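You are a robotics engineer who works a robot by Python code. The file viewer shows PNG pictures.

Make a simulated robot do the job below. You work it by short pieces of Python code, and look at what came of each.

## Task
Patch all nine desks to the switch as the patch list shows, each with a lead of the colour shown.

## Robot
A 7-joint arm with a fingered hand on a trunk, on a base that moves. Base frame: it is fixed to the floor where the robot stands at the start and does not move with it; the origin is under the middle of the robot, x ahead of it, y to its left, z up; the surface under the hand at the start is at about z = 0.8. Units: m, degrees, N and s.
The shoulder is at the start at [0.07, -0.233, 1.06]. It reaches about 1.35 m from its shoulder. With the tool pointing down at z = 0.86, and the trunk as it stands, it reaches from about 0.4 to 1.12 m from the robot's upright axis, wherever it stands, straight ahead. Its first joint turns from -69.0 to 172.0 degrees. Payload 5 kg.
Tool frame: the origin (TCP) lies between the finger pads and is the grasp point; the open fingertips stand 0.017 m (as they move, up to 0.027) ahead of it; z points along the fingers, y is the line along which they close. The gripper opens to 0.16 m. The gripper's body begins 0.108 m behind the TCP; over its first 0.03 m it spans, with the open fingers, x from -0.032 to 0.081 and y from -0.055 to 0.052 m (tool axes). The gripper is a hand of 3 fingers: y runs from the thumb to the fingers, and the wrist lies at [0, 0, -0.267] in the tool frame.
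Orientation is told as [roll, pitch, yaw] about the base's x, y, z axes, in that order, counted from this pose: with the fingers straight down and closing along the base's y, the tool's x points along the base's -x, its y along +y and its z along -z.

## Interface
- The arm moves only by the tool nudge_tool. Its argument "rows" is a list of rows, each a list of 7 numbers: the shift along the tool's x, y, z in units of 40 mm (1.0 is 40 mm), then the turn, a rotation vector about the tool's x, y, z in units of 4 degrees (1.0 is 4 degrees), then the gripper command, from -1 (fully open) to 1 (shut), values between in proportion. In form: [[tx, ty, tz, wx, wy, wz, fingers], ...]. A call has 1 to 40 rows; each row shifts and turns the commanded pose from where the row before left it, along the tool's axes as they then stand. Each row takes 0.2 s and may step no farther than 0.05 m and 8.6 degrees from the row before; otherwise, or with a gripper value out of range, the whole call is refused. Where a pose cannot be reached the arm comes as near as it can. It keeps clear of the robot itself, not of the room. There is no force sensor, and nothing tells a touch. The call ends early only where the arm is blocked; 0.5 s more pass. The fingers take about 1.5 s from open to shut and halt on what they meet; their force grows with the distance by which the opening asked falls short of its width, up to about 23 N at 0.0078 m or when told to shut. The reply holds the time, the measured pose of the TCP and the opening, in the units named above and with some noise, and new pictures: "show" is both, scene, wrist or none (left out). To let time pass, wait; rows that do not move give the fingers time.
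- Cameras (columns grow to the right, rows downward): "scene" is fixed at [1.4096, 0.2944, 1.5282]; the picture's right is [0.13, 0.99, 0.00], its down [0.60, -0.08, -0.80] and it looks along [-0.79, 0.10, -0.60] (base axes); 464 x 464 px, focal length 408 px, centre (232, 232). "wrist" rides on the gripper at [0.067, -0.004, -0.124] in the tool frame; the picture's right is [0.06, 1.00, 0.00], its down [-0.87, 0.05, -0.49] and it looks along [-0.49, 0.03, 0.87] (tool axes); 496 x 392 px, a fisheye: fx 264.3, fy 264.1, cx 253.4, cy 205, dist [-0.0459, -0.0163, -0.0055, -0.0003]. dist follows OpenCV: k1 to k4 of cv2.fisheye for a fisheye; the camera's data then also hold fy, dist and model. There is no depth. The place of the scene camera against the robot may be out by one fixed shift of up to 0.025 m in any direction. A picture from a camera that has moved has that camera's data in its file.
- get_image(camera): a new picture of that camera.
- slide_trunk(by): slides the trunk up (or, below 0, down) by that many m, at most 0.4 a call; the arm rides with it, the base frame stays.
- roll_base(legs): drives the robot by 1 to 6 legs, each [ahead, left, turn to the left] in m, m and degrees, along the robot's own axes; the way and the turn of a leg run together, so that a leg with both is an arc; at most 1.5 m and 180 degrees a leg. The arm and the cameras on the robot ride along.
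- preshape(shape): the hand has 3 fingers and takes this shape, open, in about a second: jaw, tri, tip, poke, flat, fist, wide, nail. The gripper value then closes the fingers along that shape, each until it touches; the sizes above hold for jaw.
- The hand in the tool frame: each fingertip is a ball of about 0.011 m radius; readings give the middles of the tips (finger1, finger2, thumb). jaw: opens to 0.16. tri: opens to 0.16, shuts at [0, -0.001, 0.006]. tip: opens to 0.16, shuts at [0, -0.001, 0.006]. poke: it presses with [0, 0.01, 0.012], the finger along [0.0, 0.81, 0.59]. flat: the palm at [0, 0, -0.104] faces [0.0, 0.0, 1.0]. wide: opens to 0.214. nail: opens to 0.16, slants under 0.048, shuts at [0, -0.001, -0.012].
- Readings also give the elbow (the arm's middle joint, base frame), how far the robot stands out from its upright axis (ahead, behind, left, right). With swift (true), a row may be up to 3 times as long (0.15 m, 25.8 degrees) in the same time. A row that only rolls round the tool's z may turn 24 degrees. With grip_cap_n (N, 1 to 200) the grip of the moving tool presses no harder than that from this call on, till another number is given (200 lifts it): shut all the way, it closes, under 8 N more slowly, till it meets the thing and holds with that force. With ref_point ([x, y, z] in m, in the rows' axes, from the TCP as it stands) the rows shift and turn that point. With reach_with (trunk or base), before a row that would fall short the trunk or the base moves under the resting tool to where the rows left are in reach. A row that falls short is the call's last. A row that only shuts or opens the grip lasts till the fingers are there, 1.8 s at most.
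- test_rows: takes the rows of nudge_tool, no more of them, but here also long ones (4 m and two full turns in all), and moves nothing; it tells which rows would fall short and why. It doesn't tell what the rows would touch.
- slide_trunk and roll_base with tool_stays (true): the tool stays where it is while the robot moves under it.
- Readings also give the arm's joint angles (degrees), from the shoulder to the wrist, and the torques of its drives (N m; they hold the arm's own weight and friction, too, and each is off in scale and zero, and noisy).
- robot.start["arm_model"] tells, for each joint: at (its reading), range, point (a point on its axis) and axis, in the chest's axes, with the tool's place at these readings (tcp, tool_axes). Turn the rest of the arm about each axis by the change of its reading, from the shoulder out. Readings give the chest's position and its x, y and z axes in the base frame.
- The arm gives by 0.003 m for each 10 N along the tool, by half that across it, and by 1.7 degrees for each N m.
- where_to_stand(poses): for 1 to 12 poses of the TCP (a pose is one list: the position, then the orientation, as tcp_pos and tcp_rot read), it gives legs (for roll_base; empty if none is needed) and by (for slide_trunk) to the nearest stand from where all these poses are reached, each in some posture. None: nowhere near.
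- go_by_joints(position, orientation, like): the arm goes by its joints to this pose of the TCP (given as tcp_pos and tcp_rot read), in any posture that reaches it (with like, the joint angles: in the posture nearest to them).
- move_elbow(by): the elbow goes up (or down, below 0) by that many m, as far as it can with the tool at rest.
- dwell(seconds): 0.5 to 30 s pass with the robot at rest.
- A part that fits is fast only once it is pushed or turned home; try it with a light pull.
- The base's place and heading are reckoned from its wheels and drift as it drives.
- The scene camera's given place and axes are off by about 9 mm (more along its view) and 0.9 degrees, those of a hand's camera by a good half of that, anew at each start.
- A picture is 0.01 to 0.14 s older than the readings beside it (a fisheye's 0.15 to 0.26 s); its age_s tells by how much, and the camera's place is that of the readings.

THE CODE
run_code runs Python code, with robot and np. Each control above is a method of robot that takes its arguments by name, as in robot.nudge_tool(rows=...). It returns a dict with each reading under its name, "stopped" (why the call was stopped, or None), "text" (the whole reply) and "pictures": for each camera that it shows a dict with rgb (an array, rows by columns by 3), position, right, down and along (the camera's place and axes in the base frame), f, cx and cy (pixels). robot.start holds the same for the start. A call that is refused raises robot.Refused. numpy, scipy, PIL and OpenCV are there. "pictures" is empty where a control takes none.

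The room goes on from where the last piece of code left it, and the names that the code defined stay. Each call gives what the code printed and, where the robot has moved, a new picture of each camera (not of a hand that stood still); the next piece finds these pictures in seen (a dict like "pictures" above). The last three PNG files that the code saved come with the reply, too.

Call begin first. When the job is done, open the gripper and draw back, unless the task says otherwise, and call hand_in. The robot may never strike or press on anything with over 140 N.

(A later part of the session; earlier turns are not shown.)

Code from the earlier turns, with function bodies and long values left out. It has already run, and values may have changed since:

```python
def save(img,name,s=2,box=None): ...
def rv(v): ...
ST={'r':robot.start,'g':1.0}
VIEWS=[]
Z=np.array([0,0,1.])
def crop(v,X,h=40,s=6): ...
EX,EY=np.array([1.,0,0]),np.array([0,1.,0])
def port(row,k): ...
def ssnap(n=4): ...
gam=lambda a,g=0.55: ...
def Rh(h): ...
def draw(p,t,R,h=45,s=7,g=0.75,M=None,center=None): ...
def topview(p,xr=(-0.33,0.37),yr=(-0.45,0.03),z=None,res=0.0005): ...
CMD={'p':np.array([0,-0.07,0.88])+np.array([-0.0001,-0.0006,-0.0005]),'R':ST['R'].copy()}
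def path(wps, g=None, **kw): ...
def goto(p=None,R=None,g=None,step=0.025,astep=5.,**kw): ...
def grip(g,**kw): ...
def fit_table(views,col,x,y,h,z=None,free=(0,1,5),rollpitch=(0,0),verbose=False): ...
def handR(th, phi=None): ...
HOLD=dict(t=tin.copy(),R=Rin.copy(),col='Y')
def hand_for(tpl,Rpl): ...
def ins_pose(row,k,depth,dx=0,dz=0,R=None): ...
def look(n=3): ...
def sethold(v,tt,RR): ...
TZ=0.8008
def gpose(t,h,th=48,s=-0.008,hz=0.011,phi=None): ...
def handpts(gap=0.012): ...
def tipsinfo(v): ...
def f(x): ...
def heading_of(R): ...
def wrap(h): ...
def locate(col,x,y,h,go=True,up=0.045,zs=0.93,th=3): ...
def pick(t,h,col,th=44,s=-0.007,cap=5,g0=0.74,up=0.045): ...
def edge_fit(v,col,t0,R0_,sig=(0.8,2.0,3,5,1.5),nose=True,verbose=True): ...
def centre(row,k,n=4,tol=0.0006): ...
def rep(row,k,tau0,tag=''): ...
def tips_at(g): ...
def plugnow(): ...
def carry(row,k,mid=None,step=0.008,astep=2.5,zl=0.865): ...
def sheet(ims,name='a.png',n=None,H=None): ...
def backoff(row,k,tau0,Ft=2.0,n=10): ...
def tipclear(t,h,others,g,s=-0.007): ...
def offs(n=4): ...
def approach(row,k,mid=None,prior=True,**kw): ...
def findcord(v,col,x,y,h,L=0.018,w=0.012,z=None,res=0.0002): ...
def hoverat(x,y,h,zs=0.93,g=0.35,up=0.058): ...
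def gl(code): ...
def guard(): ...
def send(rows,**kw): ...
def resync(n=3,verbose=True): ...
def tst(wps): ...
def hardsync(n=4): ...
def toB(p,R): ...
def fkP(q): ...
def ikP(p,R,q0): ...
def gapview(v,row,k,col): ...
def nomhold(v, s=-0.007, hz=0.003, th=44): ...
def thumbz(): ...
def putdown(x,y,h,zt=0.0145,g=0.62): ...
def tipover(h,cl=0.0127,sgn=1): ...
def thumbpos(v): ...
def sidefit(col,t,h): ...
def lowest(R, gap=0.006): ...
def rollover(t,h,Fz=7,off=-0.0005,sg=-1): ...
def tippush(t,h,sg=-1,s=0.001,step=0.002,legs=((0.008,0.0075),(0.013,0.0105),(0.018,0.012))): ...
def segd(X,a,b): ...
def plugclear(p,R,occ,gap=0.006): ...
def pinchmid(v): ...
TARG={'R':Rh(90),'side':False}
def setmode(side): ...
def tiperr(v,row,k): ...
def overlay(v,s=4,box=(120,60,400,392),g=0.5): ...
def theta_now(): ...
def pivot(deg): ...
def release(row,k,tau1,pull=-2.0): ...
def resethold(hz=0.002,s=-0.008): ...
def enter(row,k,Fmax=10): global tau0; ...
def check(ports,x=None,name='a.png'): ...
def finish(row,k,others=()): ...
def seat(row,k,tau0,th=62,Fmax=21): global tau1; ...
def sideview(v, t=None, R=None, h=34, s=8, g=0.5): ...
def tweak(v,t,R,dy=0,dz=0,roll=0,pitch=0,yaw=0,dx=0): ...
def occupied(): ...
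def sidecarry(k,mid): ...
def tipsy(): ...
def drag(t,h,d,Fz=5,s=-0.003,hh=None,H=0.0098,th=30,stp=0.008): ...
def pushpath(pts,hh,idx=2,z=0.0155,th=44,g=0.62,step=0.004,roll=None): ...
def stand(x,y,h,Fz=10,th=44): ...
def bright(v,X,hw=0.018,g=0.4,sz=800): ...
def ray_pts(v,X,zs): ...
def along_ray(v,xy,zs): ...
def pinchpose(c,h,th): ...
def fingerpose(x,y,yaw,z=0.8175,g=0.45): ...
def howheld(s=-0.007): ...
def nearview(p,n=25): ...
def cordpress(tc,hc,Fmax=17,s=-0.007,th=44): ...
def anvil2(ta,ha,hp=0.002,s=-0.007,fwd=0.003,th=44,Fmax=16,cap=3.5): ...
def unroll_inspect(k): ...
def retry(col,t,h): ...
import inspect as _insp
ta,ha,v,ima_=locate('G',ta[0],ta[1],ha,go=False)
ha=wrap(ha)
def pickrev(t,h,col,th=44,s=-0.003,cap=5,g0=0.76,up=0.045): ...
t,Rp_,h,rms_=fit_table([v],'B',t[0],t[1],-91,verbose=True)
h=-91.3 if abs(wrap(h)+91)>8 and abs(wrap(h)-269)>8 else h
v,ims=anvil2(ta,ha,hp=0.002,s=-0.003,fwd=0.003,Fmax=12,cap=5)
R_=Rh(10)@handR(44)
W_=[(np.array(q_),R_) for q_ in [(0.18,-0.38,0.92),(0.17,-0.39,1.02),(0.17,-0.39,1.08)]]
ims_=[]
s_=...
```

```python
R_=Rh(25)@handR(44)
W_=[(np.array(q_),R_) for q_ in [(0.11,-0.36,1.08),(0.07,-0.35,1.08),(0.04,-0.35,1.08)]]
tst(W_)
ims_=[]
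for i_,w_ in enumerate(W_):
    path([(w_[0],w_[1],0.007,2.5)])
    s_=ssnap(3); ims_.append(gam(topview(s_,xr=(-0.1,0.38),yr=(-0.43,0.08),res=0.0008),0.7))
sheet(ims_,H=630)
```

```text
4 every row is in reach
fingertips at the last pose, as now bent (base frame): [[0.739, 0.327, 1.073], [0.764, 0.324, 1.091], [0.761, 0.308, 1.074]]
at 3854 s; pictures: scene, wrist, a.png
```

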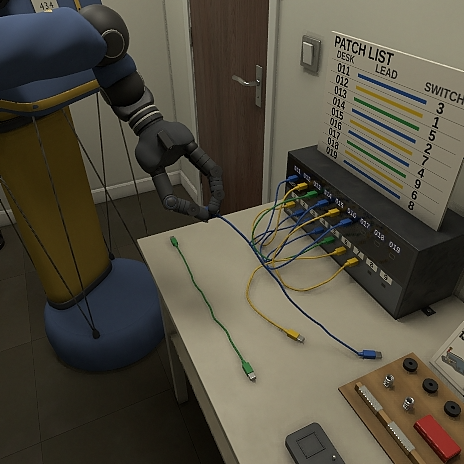

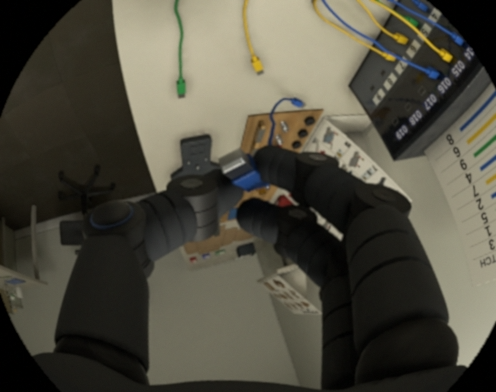

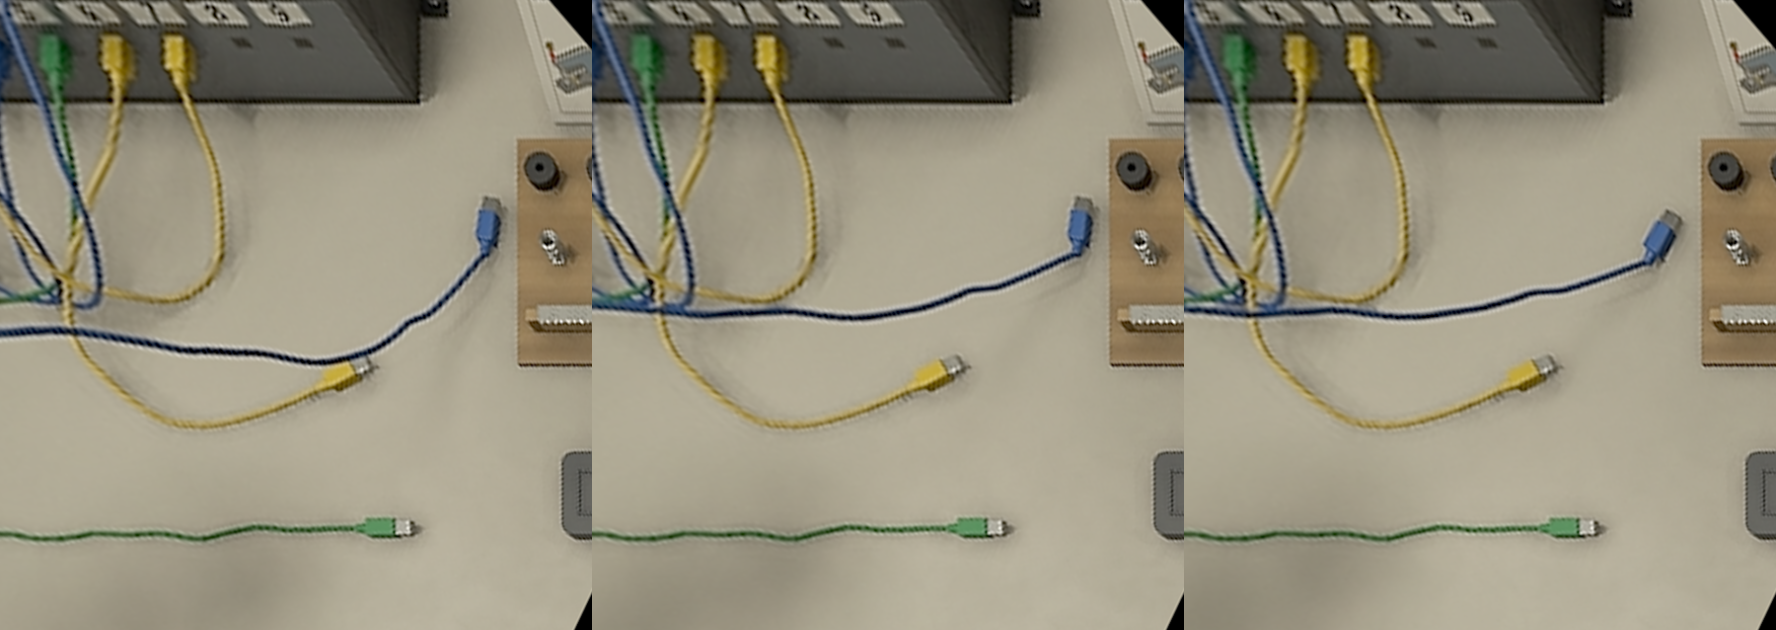

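```python
W_=[(np.array(q_),Rh(h_)@handR(44)) for q_,h_ in [((0.005,-0.385,1.08),25),((-0.05,-0.34,1.0),20),((-0.10,-0.31,0.92),15),((-0.125,-0.298,0.86),12)]]
tst(W_)
ims_=[]
for i_,w_ in enumerate(W_):
    path([(w_[0],w_[1],0.007,2.5)])
    s_=ssnap(3); ims_.append(gam(topview(s_,xr=(-0.3,0.38),yr=(-0.43,0.02),res=0.0008),0.7))
sheet(ims_,H=560)
```

```text
8 every row is in reach
fingertips at the last pose, as now bent (base frame): [[0.569, 0.325, 0.852], [0.592, 0.317, 0.871], [0.585, 0.301, 0.854]]
at 3867 s; pictures: scene, wrist, a.png
```

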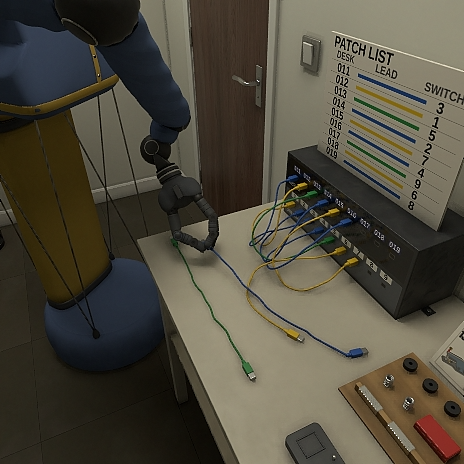

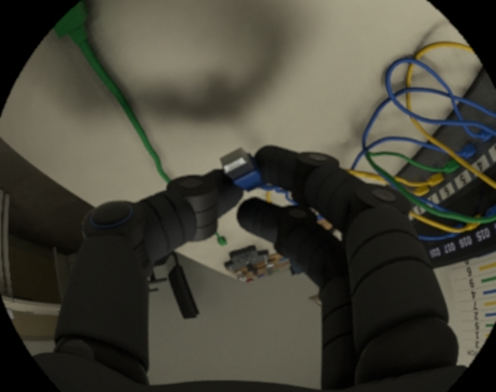

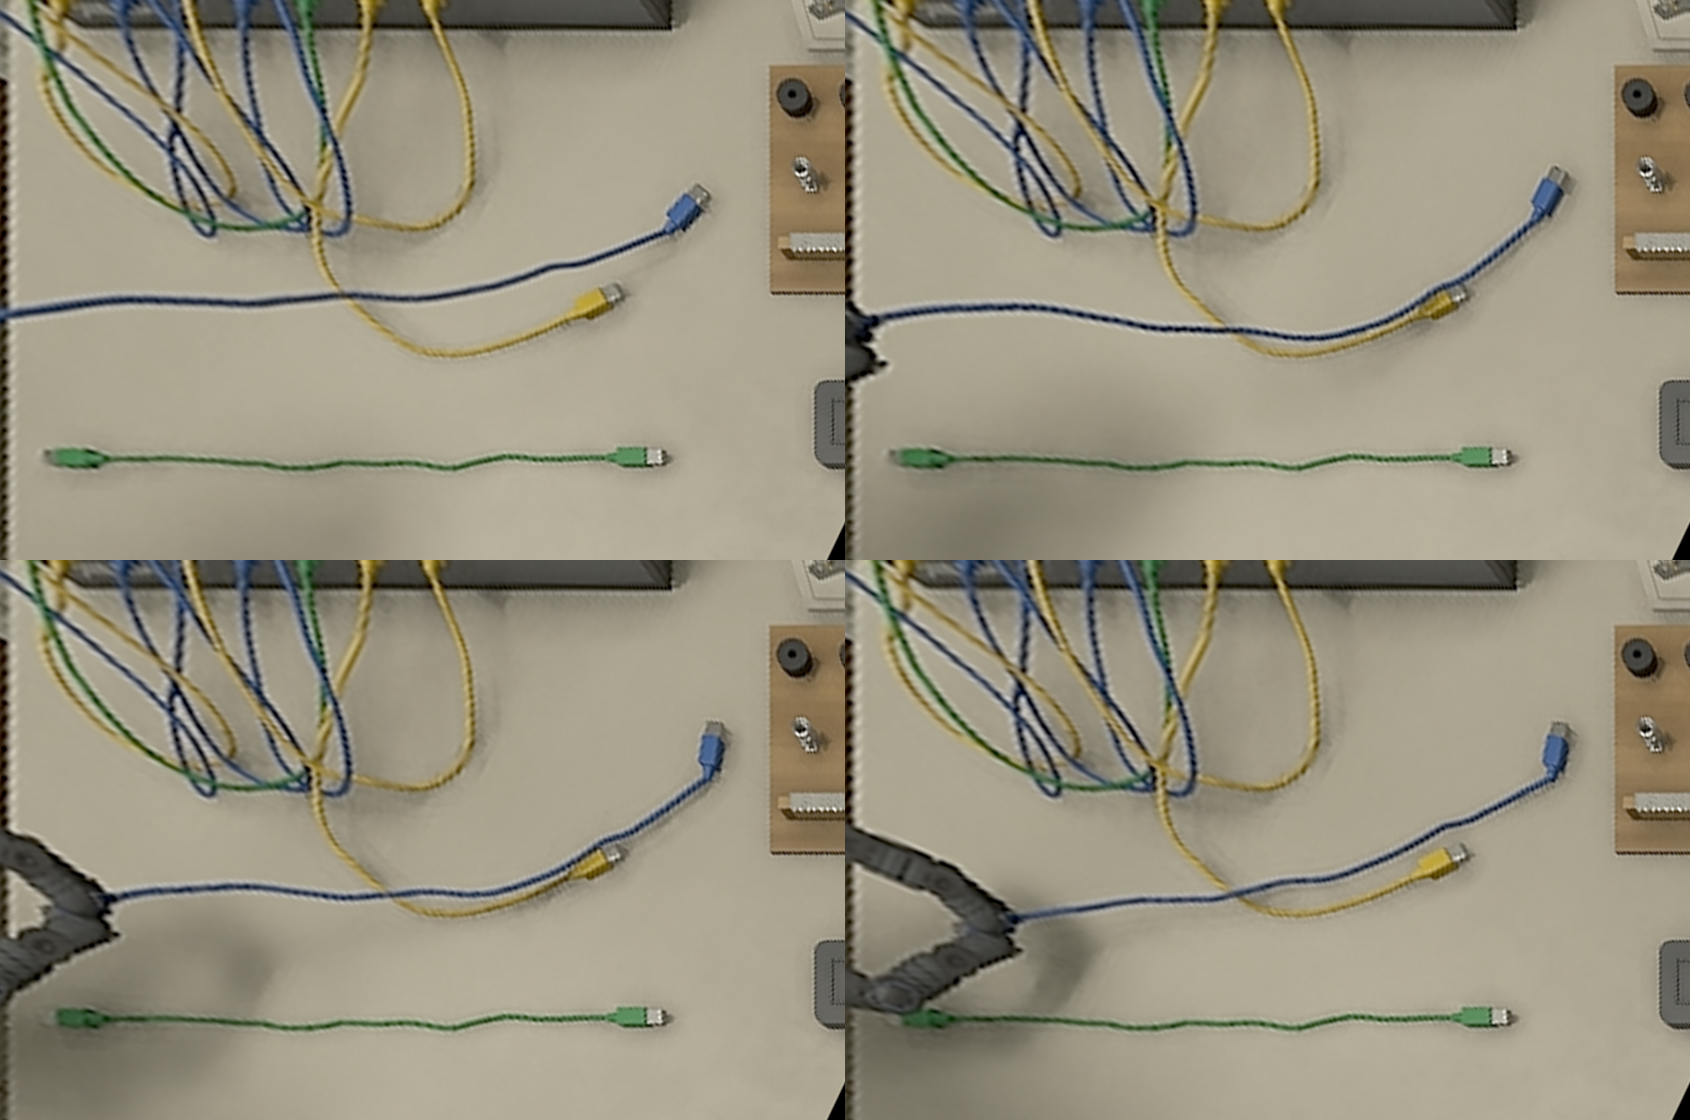

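```python
print(pinchmid(look(2)))
goto(np.array([-0.158,-0.30,0.85]),Rh(10)@handR(44),step=0.005)
putdown(-0.148,-0.292,10,zt=0.0135,g=0.66)
goto(CMD['p']+Z*0.06,step=0.008)
s_=ssnap(6); save(gam(topview(s_,res=0.0007),0.7),'b.png',1)
```

```text
[-0.1259 -0.2954  0.8537]
NOTE ['out of reach, approached as far as the arm can: row 5 (row 5: joint 5, 7 at its end (1 is at the shoulder); short by 0.007 m and 1.0 degrees)']
RESYNC [16.0274  2.8801  4.4983]
Traceback (most recent call last):
  File "code249", line 2, in <module>
    goto(np.array([-0.158,-0.30,0.85]),Rh(10)@handR(44),step=0.005)
    ~~~~^^^^^^^^^^^^^^^^^^^^^^^^^^^^^^^^^^^^^^^^^^^^^^^^^^^^^^^^^^^
  File "code31", line 22, in goto
    def goto(p=None,R=None,g=None,step=0.025,astep=5.,**kw): return path([(p,R,step,astep)],g,**kw)
                                                                    ~~~~^^^^^^^^^^^^^^^^^^^^^^^^^^^
  File "code31", line 21, in path
    return send(rows,**kw)
  File "code115", line 19, in send
    ST['halt']=True; raise RuntimeError('move fell short or was stopped')
                     ^^^^^^^^^^^^^^^^^^^^^^^^^^^^^^^^^^^^^^^^^^^^^^^^^^^^
RuntimeError: move fell short or was stopped
at 3869 s; pictures: scene, wrist
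```

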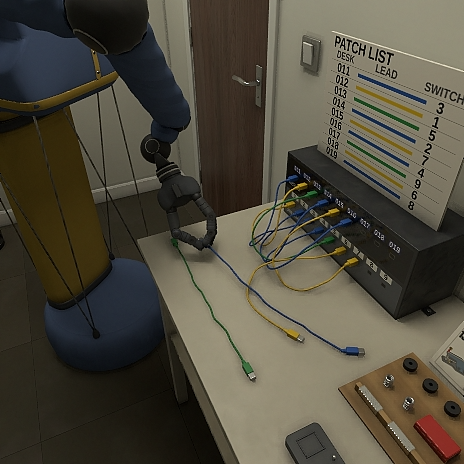

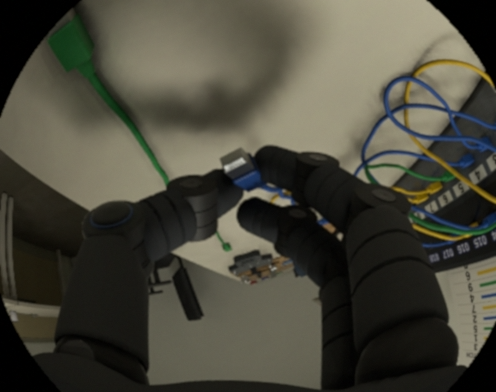

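```python
hardsync(); print(ST['r']['joint angles'],CMD['p'],heading_of(CMD['R']))
for x_,hh_ in ((-0.135,10),(-0.135,20),(-0.135,30),(-0.125,20)):
    pg_,Rg_=gpose(np.array([x_,-0.292,0.8057]),hh_,44,-0.007)
    print(x_,hh_,end=' '); tst([(pg_+Z*0.03,Rg_),(pg_,Rg_),(pg_+Z*0.07,Rg_)])
s_=ssnap(4); save(gam(topview(s_,res=0.0007),0.7),'b.png',1)
```

```text
[91.1, 14.2, -137.9, 121.6, -84.5, -55.2, 173.8] [-0.1418 -0.2973  0.8546] -6.2165377494760605
-0.135 10 4 would fall short: row 3 (row 3: joint 5, 7 at its end (1 is at the shoulder); short by 0.012 m and 1.0 degrees; another posture of the arm reaches the last pose; with reach_with the robot looks for a place from which the rows are in reach)
fingertips at the last pose, as now bent (base frame): [[0.556, 0.32, 0.881], [0.58, 0.311, 0.898], [0.572, 0.296, 0.883]]
-0.135 20 4 every row is in reach
fingertips at the last pose, as now bent (base frame): [[0.555, 0.318, 0.881], [0.58, 0.313, 0.899], [0.575, 0.296, 0.883]]
-0.135 30 6 every row is in reach
fingertips at the last pose, as now bent (base frame): [[0.554, 0.315, 0.881], [0.58, 0.315, 0.898], [0.577, 0.298, 0.883]]
-0.125 20 4 every row is in reach
fingertips at the last pose, as now bent (base frame): [[0.565, 0.321, 0.881], [0.59, 0.316, 0.898], [0.584, 0.3, 0.883]]
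at 3871 s; pictures: scene, wrist, b.png
```

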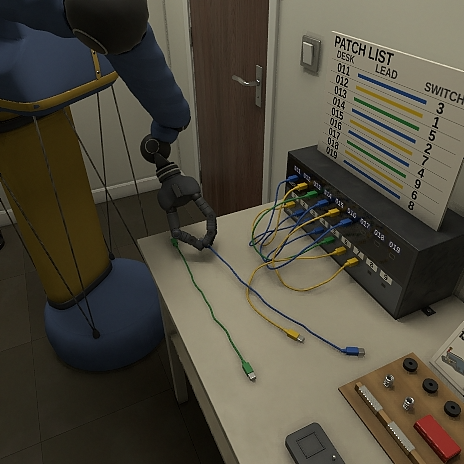

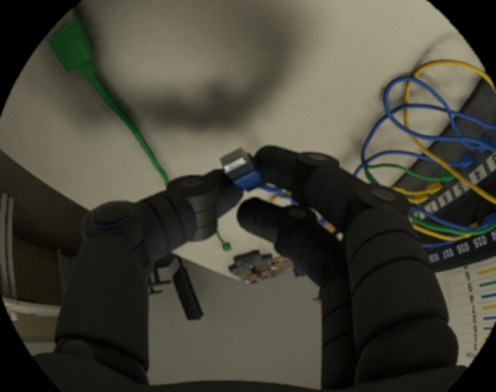

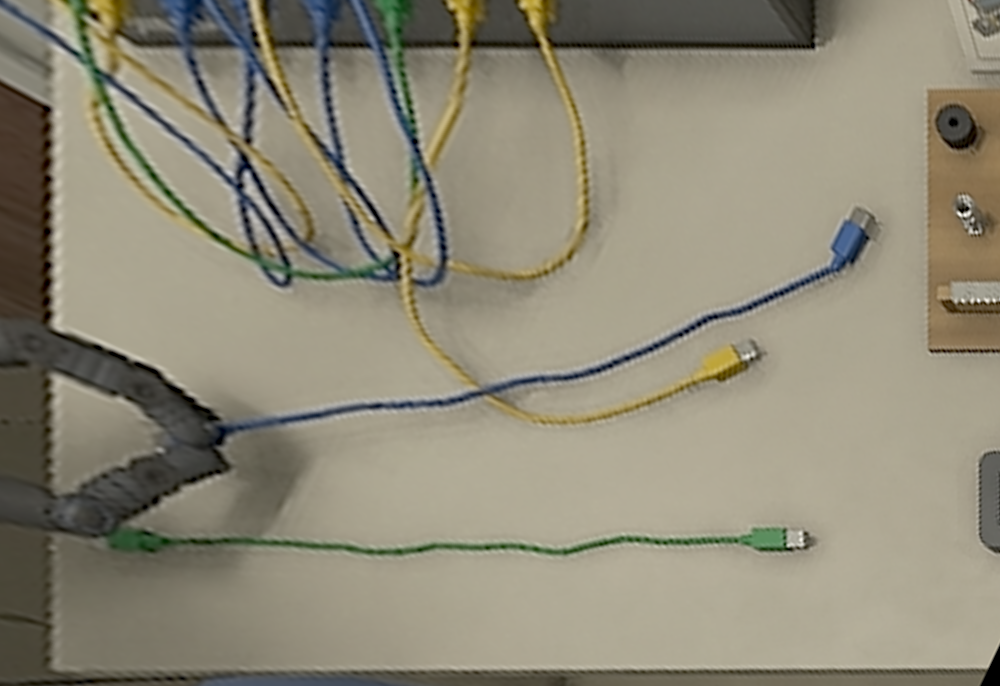

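```python
putdown(-0.138,-0.292,24,zt=0.0135,g=0.68)
goto(CMD['p']+Z*0.035,step=0.006)
goto(CMD['p']+Z*0.07+EX*0.04,Rh(35)@handR(30),step=0.012,astep=3)
s_=ssnap(6); save(gam(topview(s_,res=0.0007),0.7),'b.png',1)
print(ST['r']['joint angles'])
```

```text
resync [ 1.  -2.2  0.1] [ 0.18  0.28 -0.03]
down at 14.6 [-0.5  0.2 -6.1]
[93.9, 44.5, -122.7, 125.3, -52.8, -43.4, 98.3]
at 3899 s; pictures: scene, wrist, b.png
```

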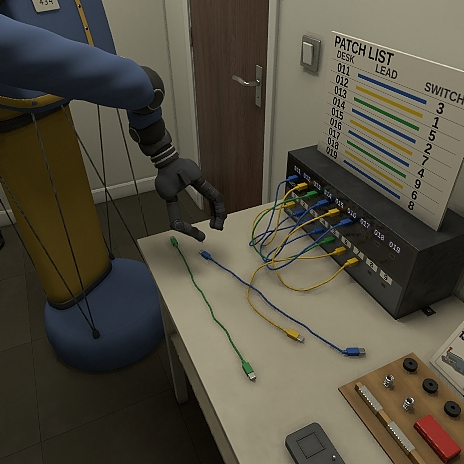

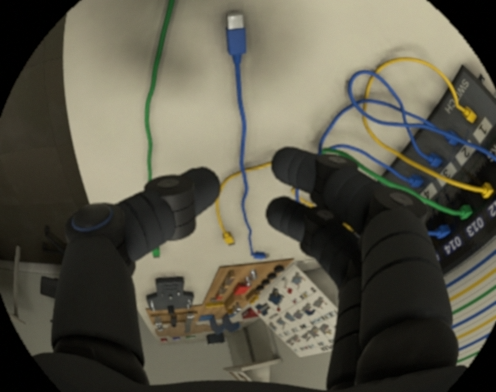

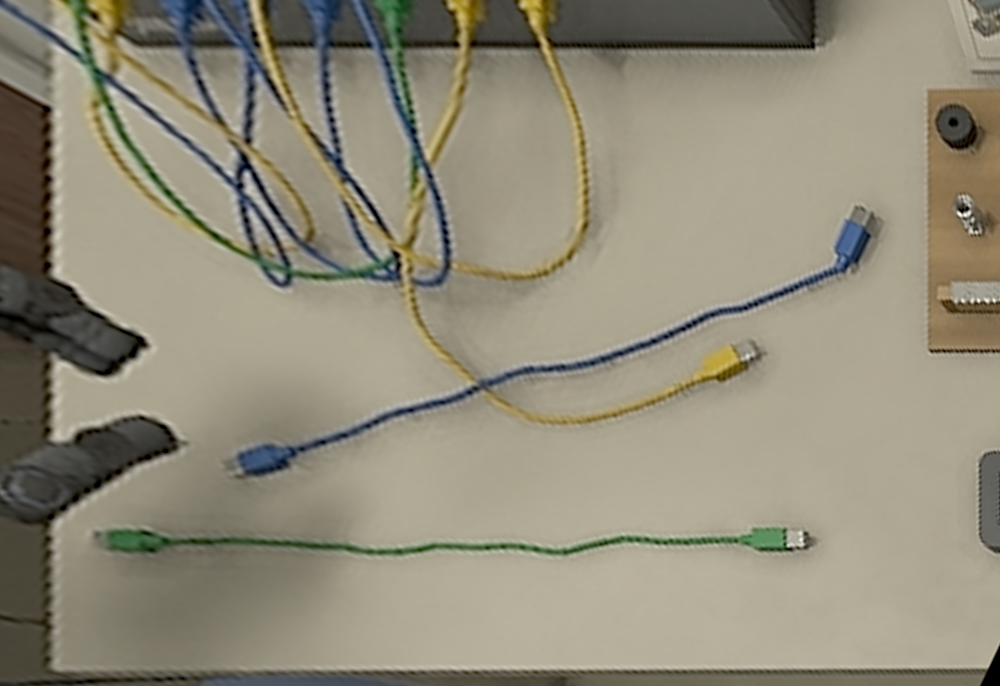

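```python
goto(np.array([-0.02,-0.30,0.97]),Rh(35)@handR(15,12),step=0.015,astep=3)
ta,ha,v,ima_=locate('Y',0.1766,-0.2235,26,go=True,zs=0.97); ha=wrap(ha); print(ta,ha)
t,h,v,im=locate('B',0.268,-0.141,62,go=True,zs=0.9); h=wrap(h); print(t,h)
resync()
sheet([ima_,im,gam(v['rgb'],0.7)],'b.png')
pg_,Rg_=gpose(t,h,44,-0.007)
print([(nm_,np.round(pg_+Rg_@np.array(X_)-Z*(r_+TZ),3).tolist()) for nm_,X_,r_ in handpts(0.02) if nm_[0]=='t'])
print(ST['r']['joint angles'])
```

```text
plug Y [ 0.1778 -0.2255  0.8057] h 27.3 rms 0.039 rp [0. 0.]
[ 0.1778 -0.2255  0.8057] 27.25619206924327
NOTE ['out of reach, approached as far as the arm can: row 13 (row 13: joint 3 at its end (1 is at the shoulder); short by 0.004 m and 0.0 degrees)']
RESYNC [ 1.8592 -1.3204 39.9983]
Traceback (most recent call last):
  File "code76", line 16, in locate
    if go: transit(p,R,zs=zs,g=0.35)
           ~~~~~~~^^^^^^^^^^^^^^^^^^
  File "code76", line 12, in transit
    path([w for w in wp],g=g)
    ~~~~^^^^^^^^^^^^^^^^^^^^^
  File "code31", line 21, in path
    return send(rows,**kw)
  File "code115", line 19, in send
    ST['halt']=True; raise RuntimeError('move fell short or was stopped')
                     ^^^^^^^^^^^^^^^^^^^^^^^^^^^^^^^^^^^^^^^^^^^^^^^^^^^^
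RuntimeError: move fell short or was stopped
at 3911 s; pictures: scene, wrist
```

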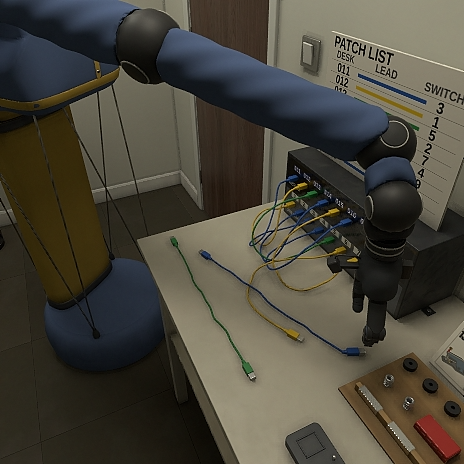

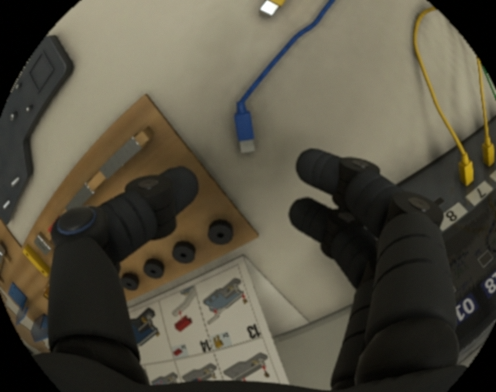

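```python
hardsync(); print(ST['r']['text'])
v=look(4); t,Rp_,h,rms_=fit_table([v],'B',0.268,-0.141,62,verbose=True)
pg_,Rg_=gpose(t,h,44,-0.007)
tst([(pg_+Z*0.045,Rg_),(pg_,Rg_)])
print([(nm_,np.round(pg_+Rg_@np.array(X_)-Z*(r_+TZ),3).tolist()) for nm_,X_,r_ in handpts(0.02) if nm_[0]=='t'])
```

```text
time: 3912.8
tcp_pos: [0.9046, 0.5976, 0.9038]
tcp_rot: [2.7, -2.5, 73.0]
finger_gap: 0.0513
shape: jaw
fingertips: [[0.015, 0.0375, 0.0062], [-0.0147, 0.0359, 0.006], [0.0002, -0.0385, 0.005]]
joint angles: [84.1, 5.1, -143.5, 14.5, -57.6, 50.8, 12.1]
joint torques: [67.92, 0.79, 1.39, -12.1, 0.37, 0.43, -0.11]
elbow: [0.6086, 0.2354, 1.3395]
trunk travel left (down, up): [-0.818, 0.122]
robot x, y, heading: [0.0439, -0.145, 56.4]
stands out: [1.143, 0.28, 0.28, 0.395]
chest position: [0.0528, -0.1372, 1.426]
chest axes: [[0.5538, 0.8326, -0.0063], [-0.8326, 0.5539, 0.0028], [0.0058, 0.0037, 1.0]]
plug B [ 0.267  -0.1406  0.8057] h 64.7 rms 0.032 rp [0. 0.]
7 every row is in reach
fingertips at the last pose, as now bent (base frame): [[0.862, 0.587, 0.817], [0.878, 0.605, 0.835], [0.934, 0.566, 0.802]]
[('tball', [0.285, -0.158, -0.003]), ('tnail', [0.295, -0.15, 0.001]), ('tnail', [0.287, -0.155, -0.007]), ('tdip', [0.288, -0.181, 0.004]), ('tpip', [0.298, -0.221, 0.018])]
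at 3913 s; pictures: scene, wrist
```

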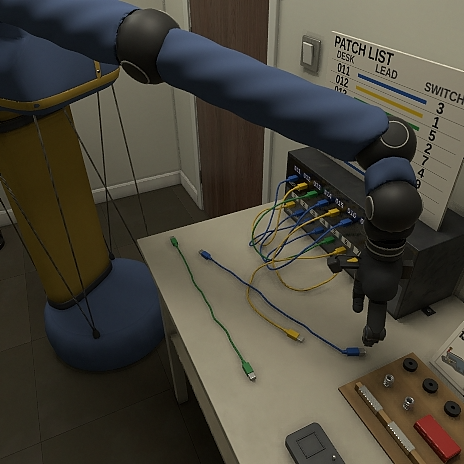

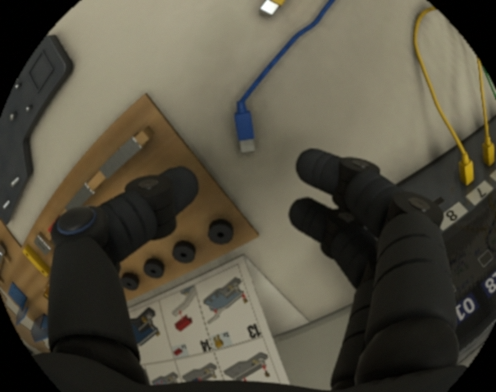

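```python
goto(pg_+Z*0.075,Rg_,g=0.77,step=0.012,astep=3); resync()
print(ST['r']['joint angles'])
v=look(4); t,Rp_,h,rms_=fit_table([v],'B',t[0],t[1],h,verbose=True); h=wrap(h); sheet([draw(v,t,Rp_,40,6)],'b.png')
setmode(False)
ims=pick(t,h,'B',g0=0.77)
print([round(1000*float(np.linalg.norm(np.array(v_['tips'][0])-np.array(v_['tips'][2]))),1) for v_ in VIEWS[-4:] if v_ is not None and 'tips' in v_])
sheet(ims+howheld())
```

```text
resync [-4.5 -1.5 -1.7] [ 0.29 -0.4   0.18]
[73.6, 44.1, -94.8, 70.9, -26.3, -1.5, 21.2]
plug B [ 0.267  -0.1395  0.8057] h 64.3 rms 0.082 rp [0. 0.]
hand fit [-0.08  0.14 -1.02  0.24 -1.17  1.13  9.44  9.97] rms 0.31 tip shift [-0.09  0.62 -0.52]
touch 4.0 pressed 2.3 [ -1.8   0.6 -10.7]
hand fit [-0.09 -0.08  1.32  1.34  0.68 -4.05  9.96  4.22] rms 0.35 tip shift [-0.15 -1.8   1.01]
hand fit [-0.01  1.89 -0.59 -6.5   0.62 -8.7  -6.22  6.82] rms 0.40 tip shift [-0.3  -1.82 -0.64]
tips in plug frame [[-11.4, 3.2, 6.2], [11.0, -7.3, 23.9], [-1.1, -14.5, 8.8]] gap 0.0
Traceback (most recent call last):
  File "code254", line 5, in <module>
    ims=pick(t,h,'B',g0=0.77)
  File "code77", line 19, in pick
    if np.linalg.norm(v['tips'][0]-v['tips'][2])<0.027: raise RuntimeError('nothing held')
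                                                        ^^^^^^^^^^^^^^^^^^^^^^^^^^^^^^^^^^
RuntimeError: nothing held
at 3942 s; pictures: scene, wrist, b.png
```

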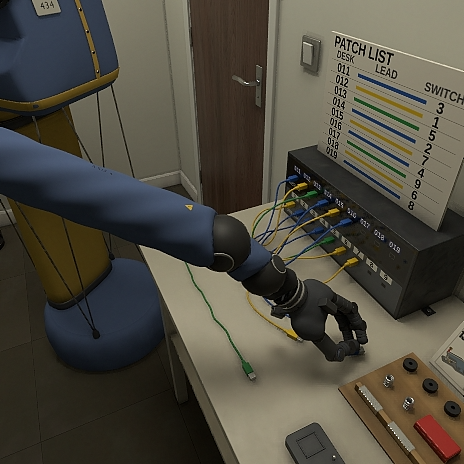

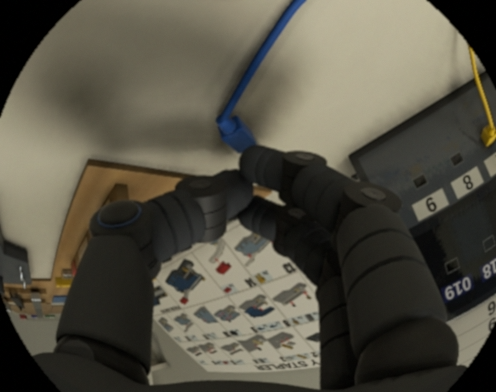

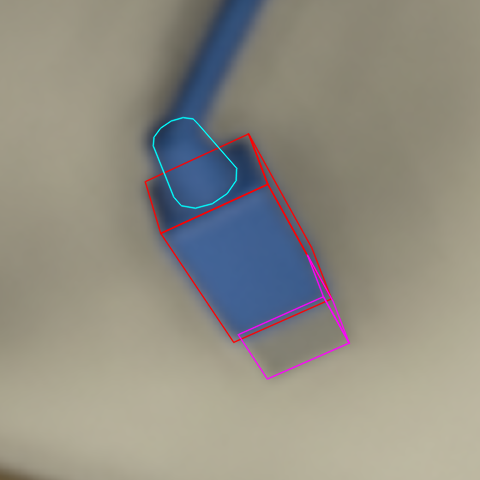

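```python
grip(0.74,grip_cap_n=200)
goto(CMD['p']+Z*0.045-Rh(h)[:,0]*0.01,Rh(h)@handR(25,15),step=0.01,astep=3); resync()
v=look(8); t,Rp_,h,rms_=fit_table([v],'B',t[0],t[1],h,verbose=True); h=wrap(h); sheet([draw(v,t,Rp_,40,6),gam(crop(v,t,40,6),0.7)],H=700)
print([round(1000*float(np.linalg.norm(np.array(v_['tips'][0])-np.array(v_['tips'][2]))),1) for v_ in VIEWS[-7:] if v_ is not None and 'tips' in v_])
```

```text
resync [ 1.3 -1.1  1.3] [-0.18 -0.04 -0.28]
plug B [ 0.2647 -0.1396  0.8057] h 70.4 rms 0.066 rp [0. 0.]
[77.4, 77.4, 44.1, 44.1, 33.1, 20.6, 44.1]
at 3947 s; pictures: scene, wrist, a.png
```

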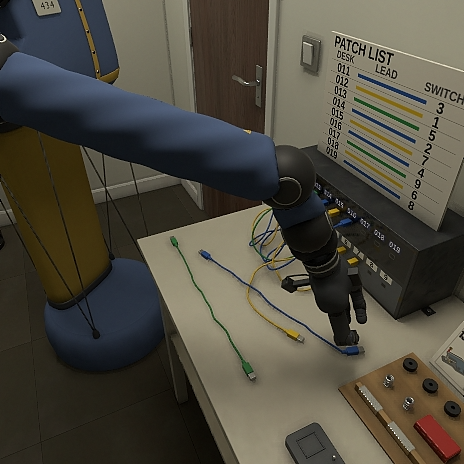

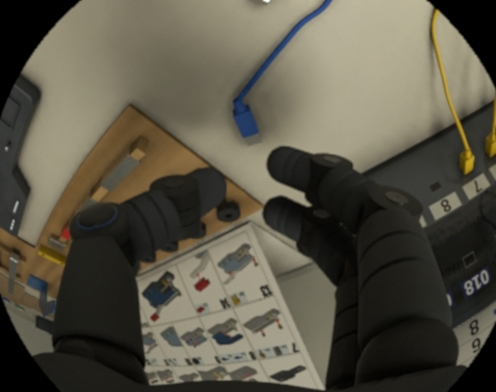

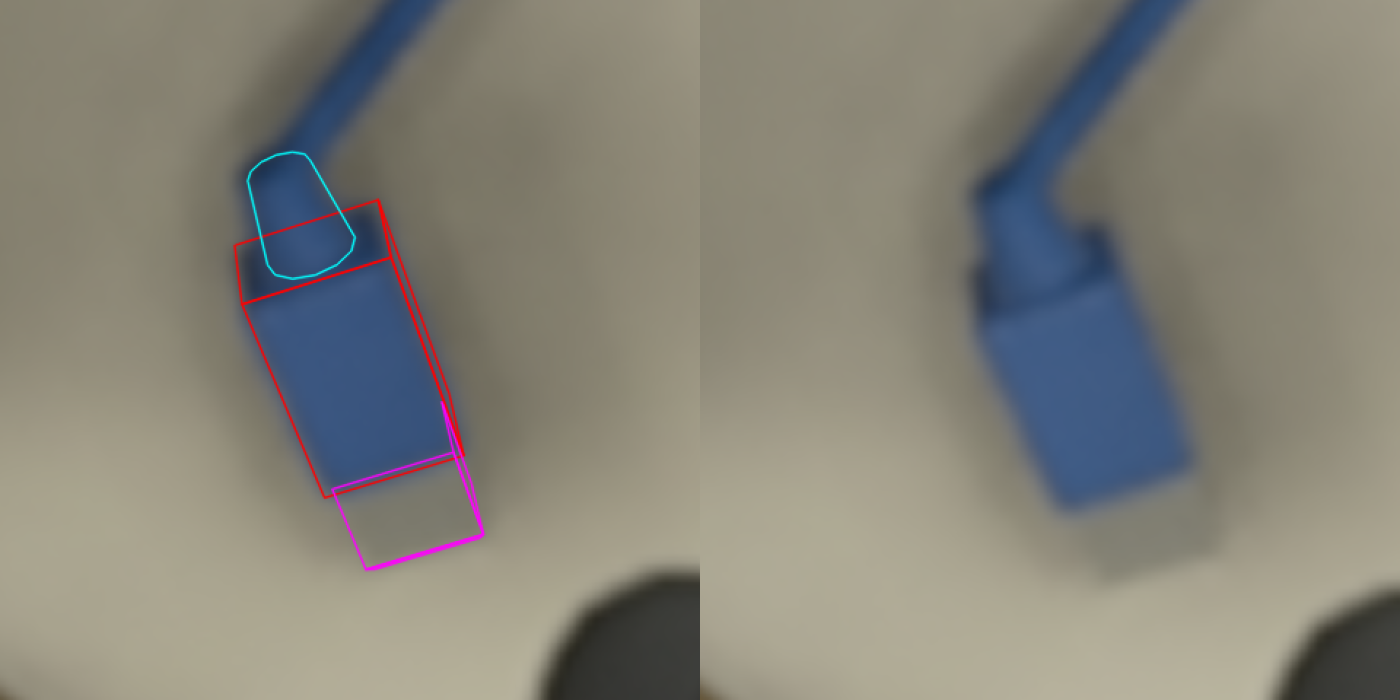

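```python
src_=_insp.getsource(pick).replace('def pick(t,h,col,th=44,s=-0.007,cap=5,g0=0.74,up=0.045):','def pick2(t,h,col,th=44,s=-0.007,cap=5,g0=0.74,up=0.045,Fp=12):').replace('F=press(tau0,9,pg[2]-0.005)','F=press(tau0,Fp,pg[2]-0.006)')
exec(src_)
ims=pick2(t,h,'B',g0=0.77,s=-0.006,Fp=12)
print([round(1000*float(np.linalg.norm(np.array(v_['tips'][0])-np.array(v_['tips'][2]))),1) for v_ in VIEWS[-4:] if v_ is not None and 'tips' in v_])
sheet(ims+howheld())
```

```text
hand fit [-0.06 -0.06 -0.15  0.84 -0.94  1.79 11.32 10.39] rms 0.35 tip shift [-0.07  0.7   0.26]
touch 4.2 pressed 4.0 [  0.8   0.2 -12.2]
hand fit [-0.06  0.9   3.31 -0.5  -1.89  5.41 11.32 11.22] rms 0.39 tip shift [-0.19  3.21  4.1 ]
hand fit [-0.02 -0.61 -0.93 -5.58  0.4  -2.46  9.31  9.47] rms 0.46 tip shift [-0.04 -1.66 -1.05]
tips in plug frame [[-4.2, 13.8, 6.8], [11.1, -7.9, 21.8], [-5.9, -17.9, 5.4]] gap 0.0038
[44.1, 44.0, 30.9, 31.8]
at 3971 s; pictures: scene, wrist, a.png
```

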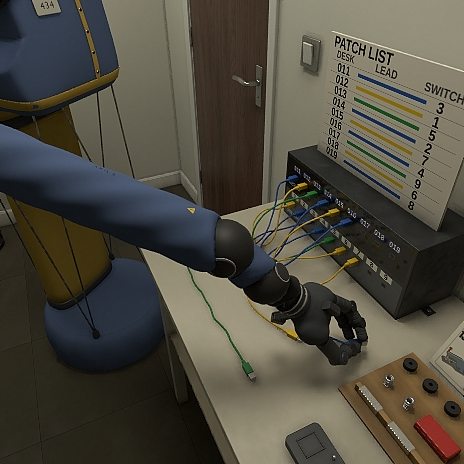

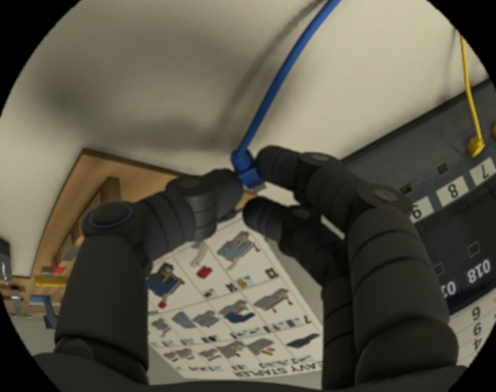

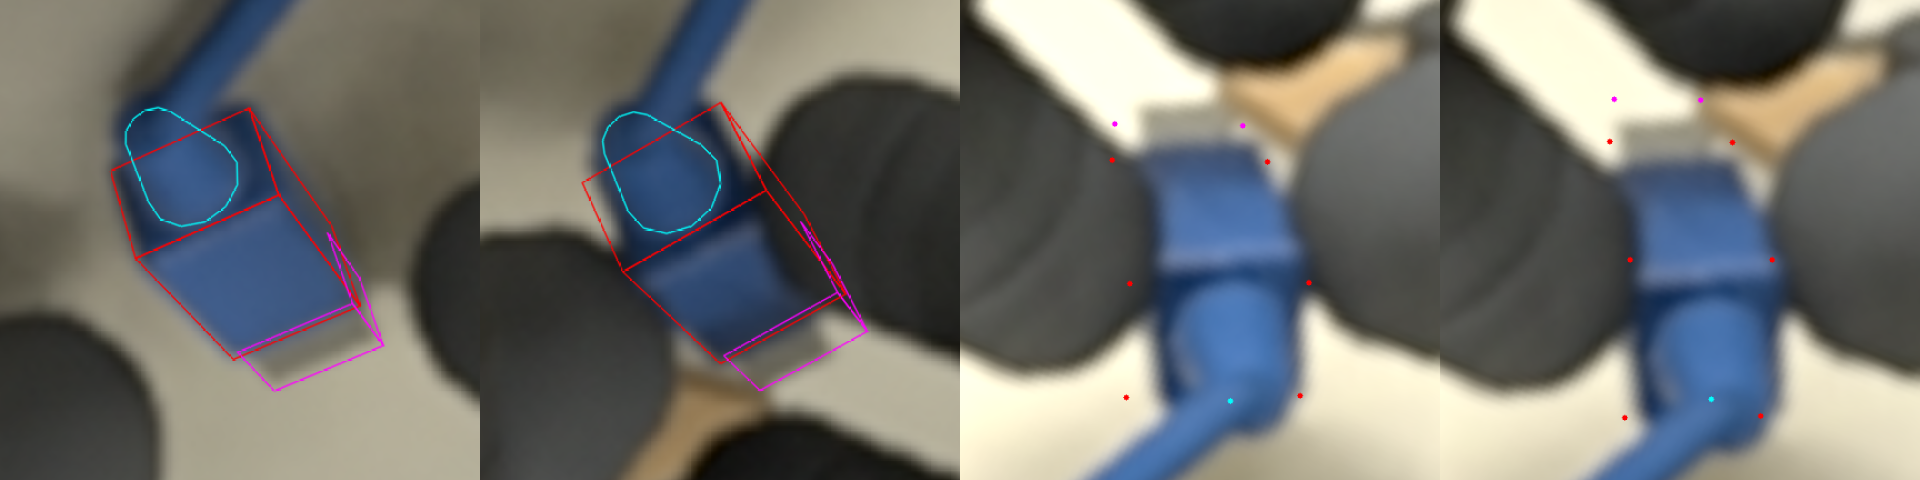

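```python
setmode(True)
v,ims=anvil2(ta,ha)
sheet(ims)
s_=ssnap(4); save(gam(topview(s_,res=0.0007),0.7),'b.png',1)
```

```text
resync [-0.5 -0.6  1.1] [0.17 0.22 0.45]
(-0.1 9.9|0) (0.5 8.5|-1) (-0.1 7.6|-1) (-0.8 6.5|-1) (-0.4 6.6|-3) (1.2 6.1|-5) (1.0 3.5|-3) (-0.6 3.5|-3) (-0.7 2.7|-3) (0.0 2.2|-3) (-0.4 2.5|-6) (-0.8 2.9|-7) (0.1 2.5|-10) (0.3 2.2|-13) (0.3 2.1|-14) (0.3 2.1|-16) (0.4 2.0|-18)
F [ -1.8   0.6 -17.6] tips 27.8
at 4003 s; pictures: scene, wrist, a.png, b.png
```

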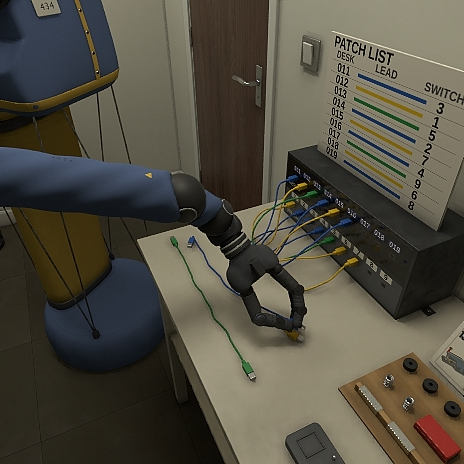

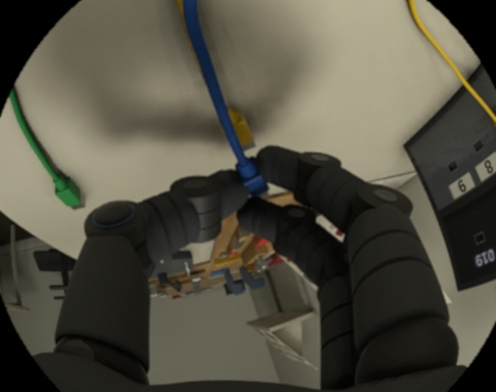

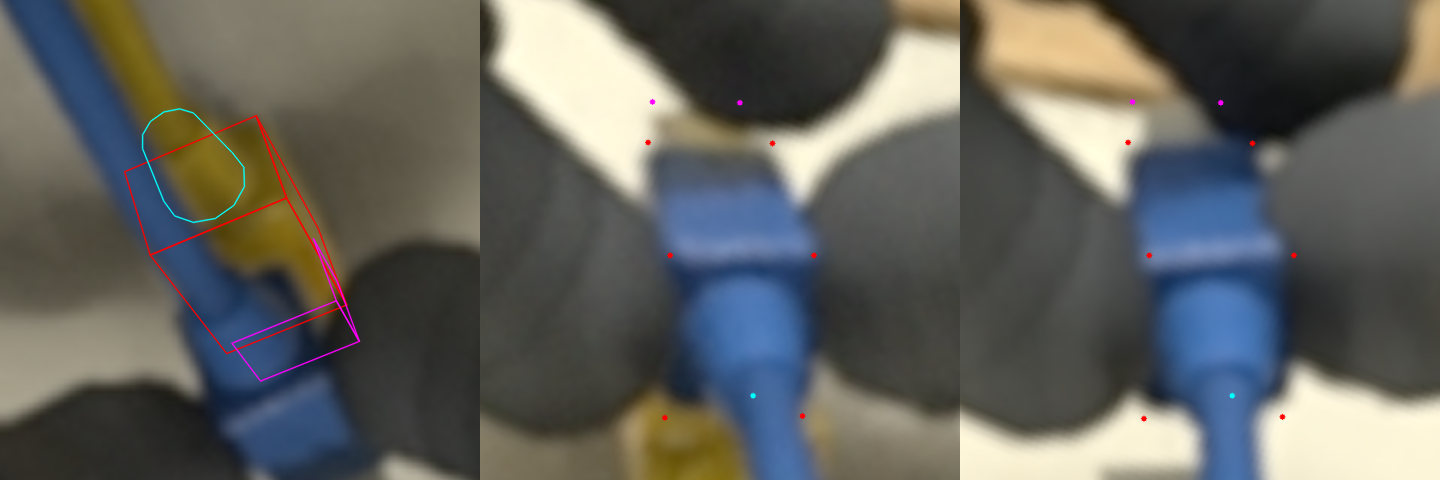

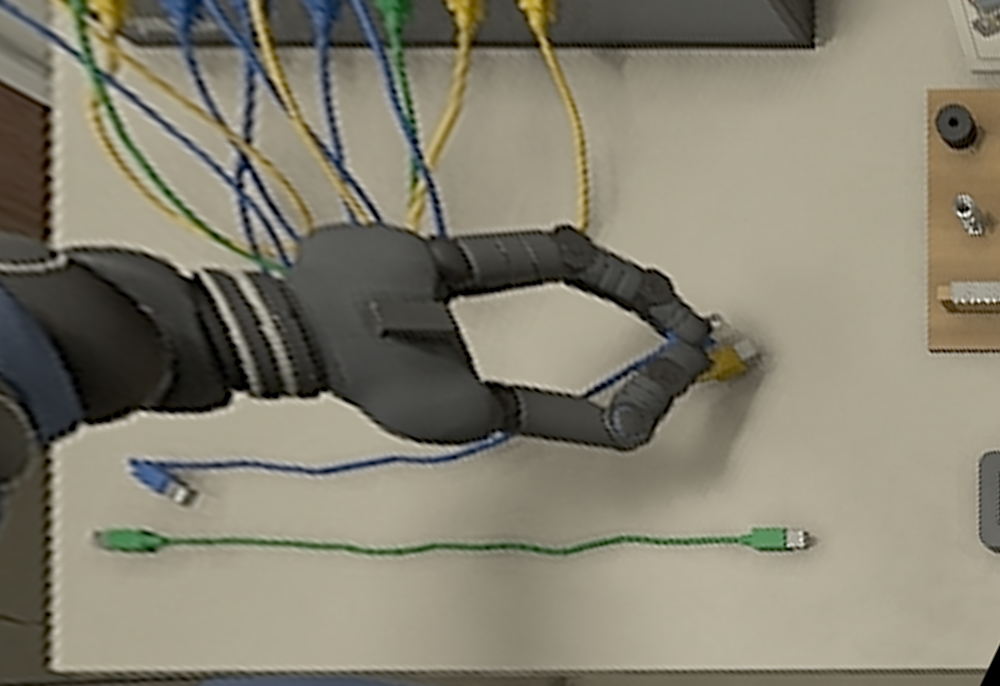

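```python
t0_,Rn=nomhold(v,s=-0.006,hz=0.0025)
o=edge_fit(v,'B',t0_,Rn,nose=False)
sethold(v,o[0],o[1]); HOLD['col']='B'; tipsinfo(v)
sheet([sideview(v)],'b.png')
v=sidecarry(9,[(0.19,-0.19,0.96,60,30),(0.184,-0.15,0.965,90,75)])
print(ST['r']['joint angles'])
```

```text
edge fit [ 0.3  -0.36 -5.62  1.38  0.07] tip shift [-0.01  0.3  -0.95] fr0.1 fr0.2 fr0.1 fr-0.5 re0.1 re-0.0 re0.0 re-0.1 re-0.0 re0.1
tips in plug frame [[-6.2, 11.8, 2.3], [8.3, -9.9, 18.1], [-5.9, -16.2, 2.7]] gap 0.0026
would fall short: row 15, 16, 17, 18, 19 (row 15: the arm is stretched; short by 0.006 m and 7.0 degrees; the last pose is in reach with the trunk moved by -0.35 m; with reach_with the robot looks for a place from which the rows are in reach)
fingertips at the last pose, as now bent (base frame): [[0.789, 0.658, 0.956], [0.799, 0.678, 0.934], [0.79, 0.659, 0.927]]
Traceback (most recent call last):
  File "code258", line 5, in <module>
    v=sidecarry(9,[(0.19,-0.19,0.96,60,30),(0.184,-0.15,0.965,90,75)])
  File "code169", line 13, in sidecarry
    if not tx.startswith('every row'): print(tx); raise RuntimeError('not in reach')
                                                  ^^^^^^^^^^^^^^^^^^^^^^^^^^^^^^^^^^
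RuntimeError: not in reach
at 4003 s; pictures: scene, wrist, b.png
```

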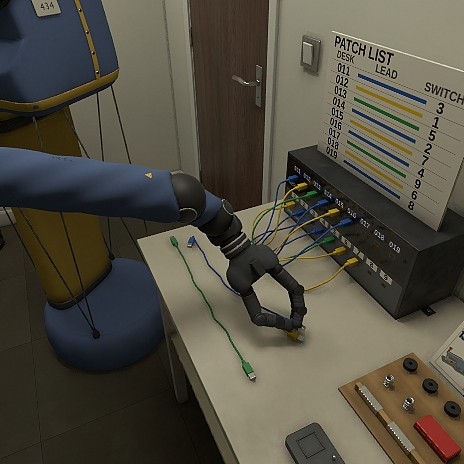

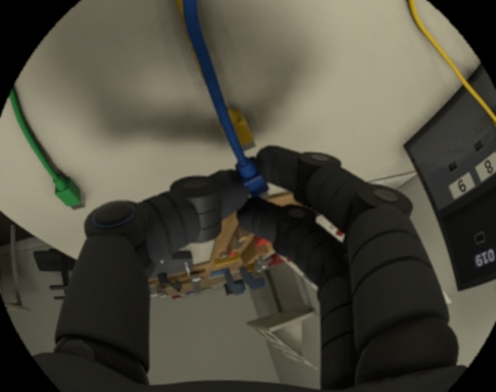

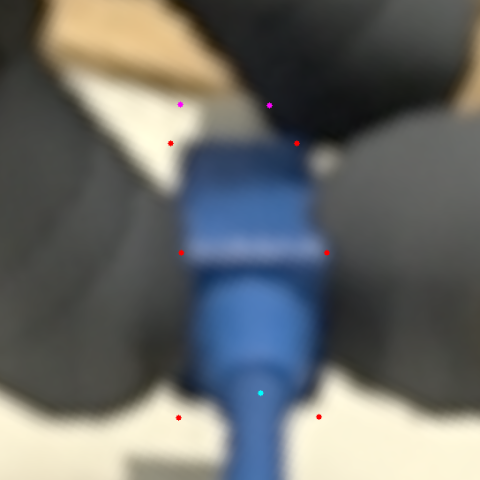

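```python
Rt_=TARG['R']; tp_,Rp_=plugnow()
for k_ in (7,8):
    P_=port('d',k_)
    W_=[hand_for(tp_+Z*0.06,Rp_),hand_for(np.array([P_[0],-0.19,0.96]),Rh(60)@rv(np.radians([30,0,0]))),hand_for(np.array([P_[0],-0.15,0.965]),Rh(90)@rv(np.radians([75,0,0]))),hand_for(P_-EY*0.085+Z*0.006,Rt_),ins_pose('d',k_,-0.005,R=Rt_),ins_pose('d',k_,0.012,R=Rt_)]
    print(k_,end=' '); tst(W_)
```

```text
7 20 would fall short: row 18, 19, 20 (row 18: the arm is stretched; short by 0.025 m and 0.0 degrees; the last pose is in reach with the trunk moved by -0.1 m; with reach_with the robot looks for a place from which the rows are in reach)
fingertips at the last pose, as now bent (base frame): [[0.697, 0.645, 0.955], [0.706, 0.665, 0.933], [0.697, 0.646, 0.927]]
8 20 would fall short: row 16, 17, 18, 19, 20 (row 16: the arm is stretched; short by 0.017 m and 4.0 degrees; the last pose is in reach with the trunk moved by -0.2 m; with reach_with the robot looks for a place from which the rows are in reach)
fingertips at the last pose, as now bent (base frame): [[0.74, 0.66, 0.955], [0.75, 0.679, 0.933], [0.741, 0.661, 0.927]]
at 4003 s; pictures: scene, wrist
```

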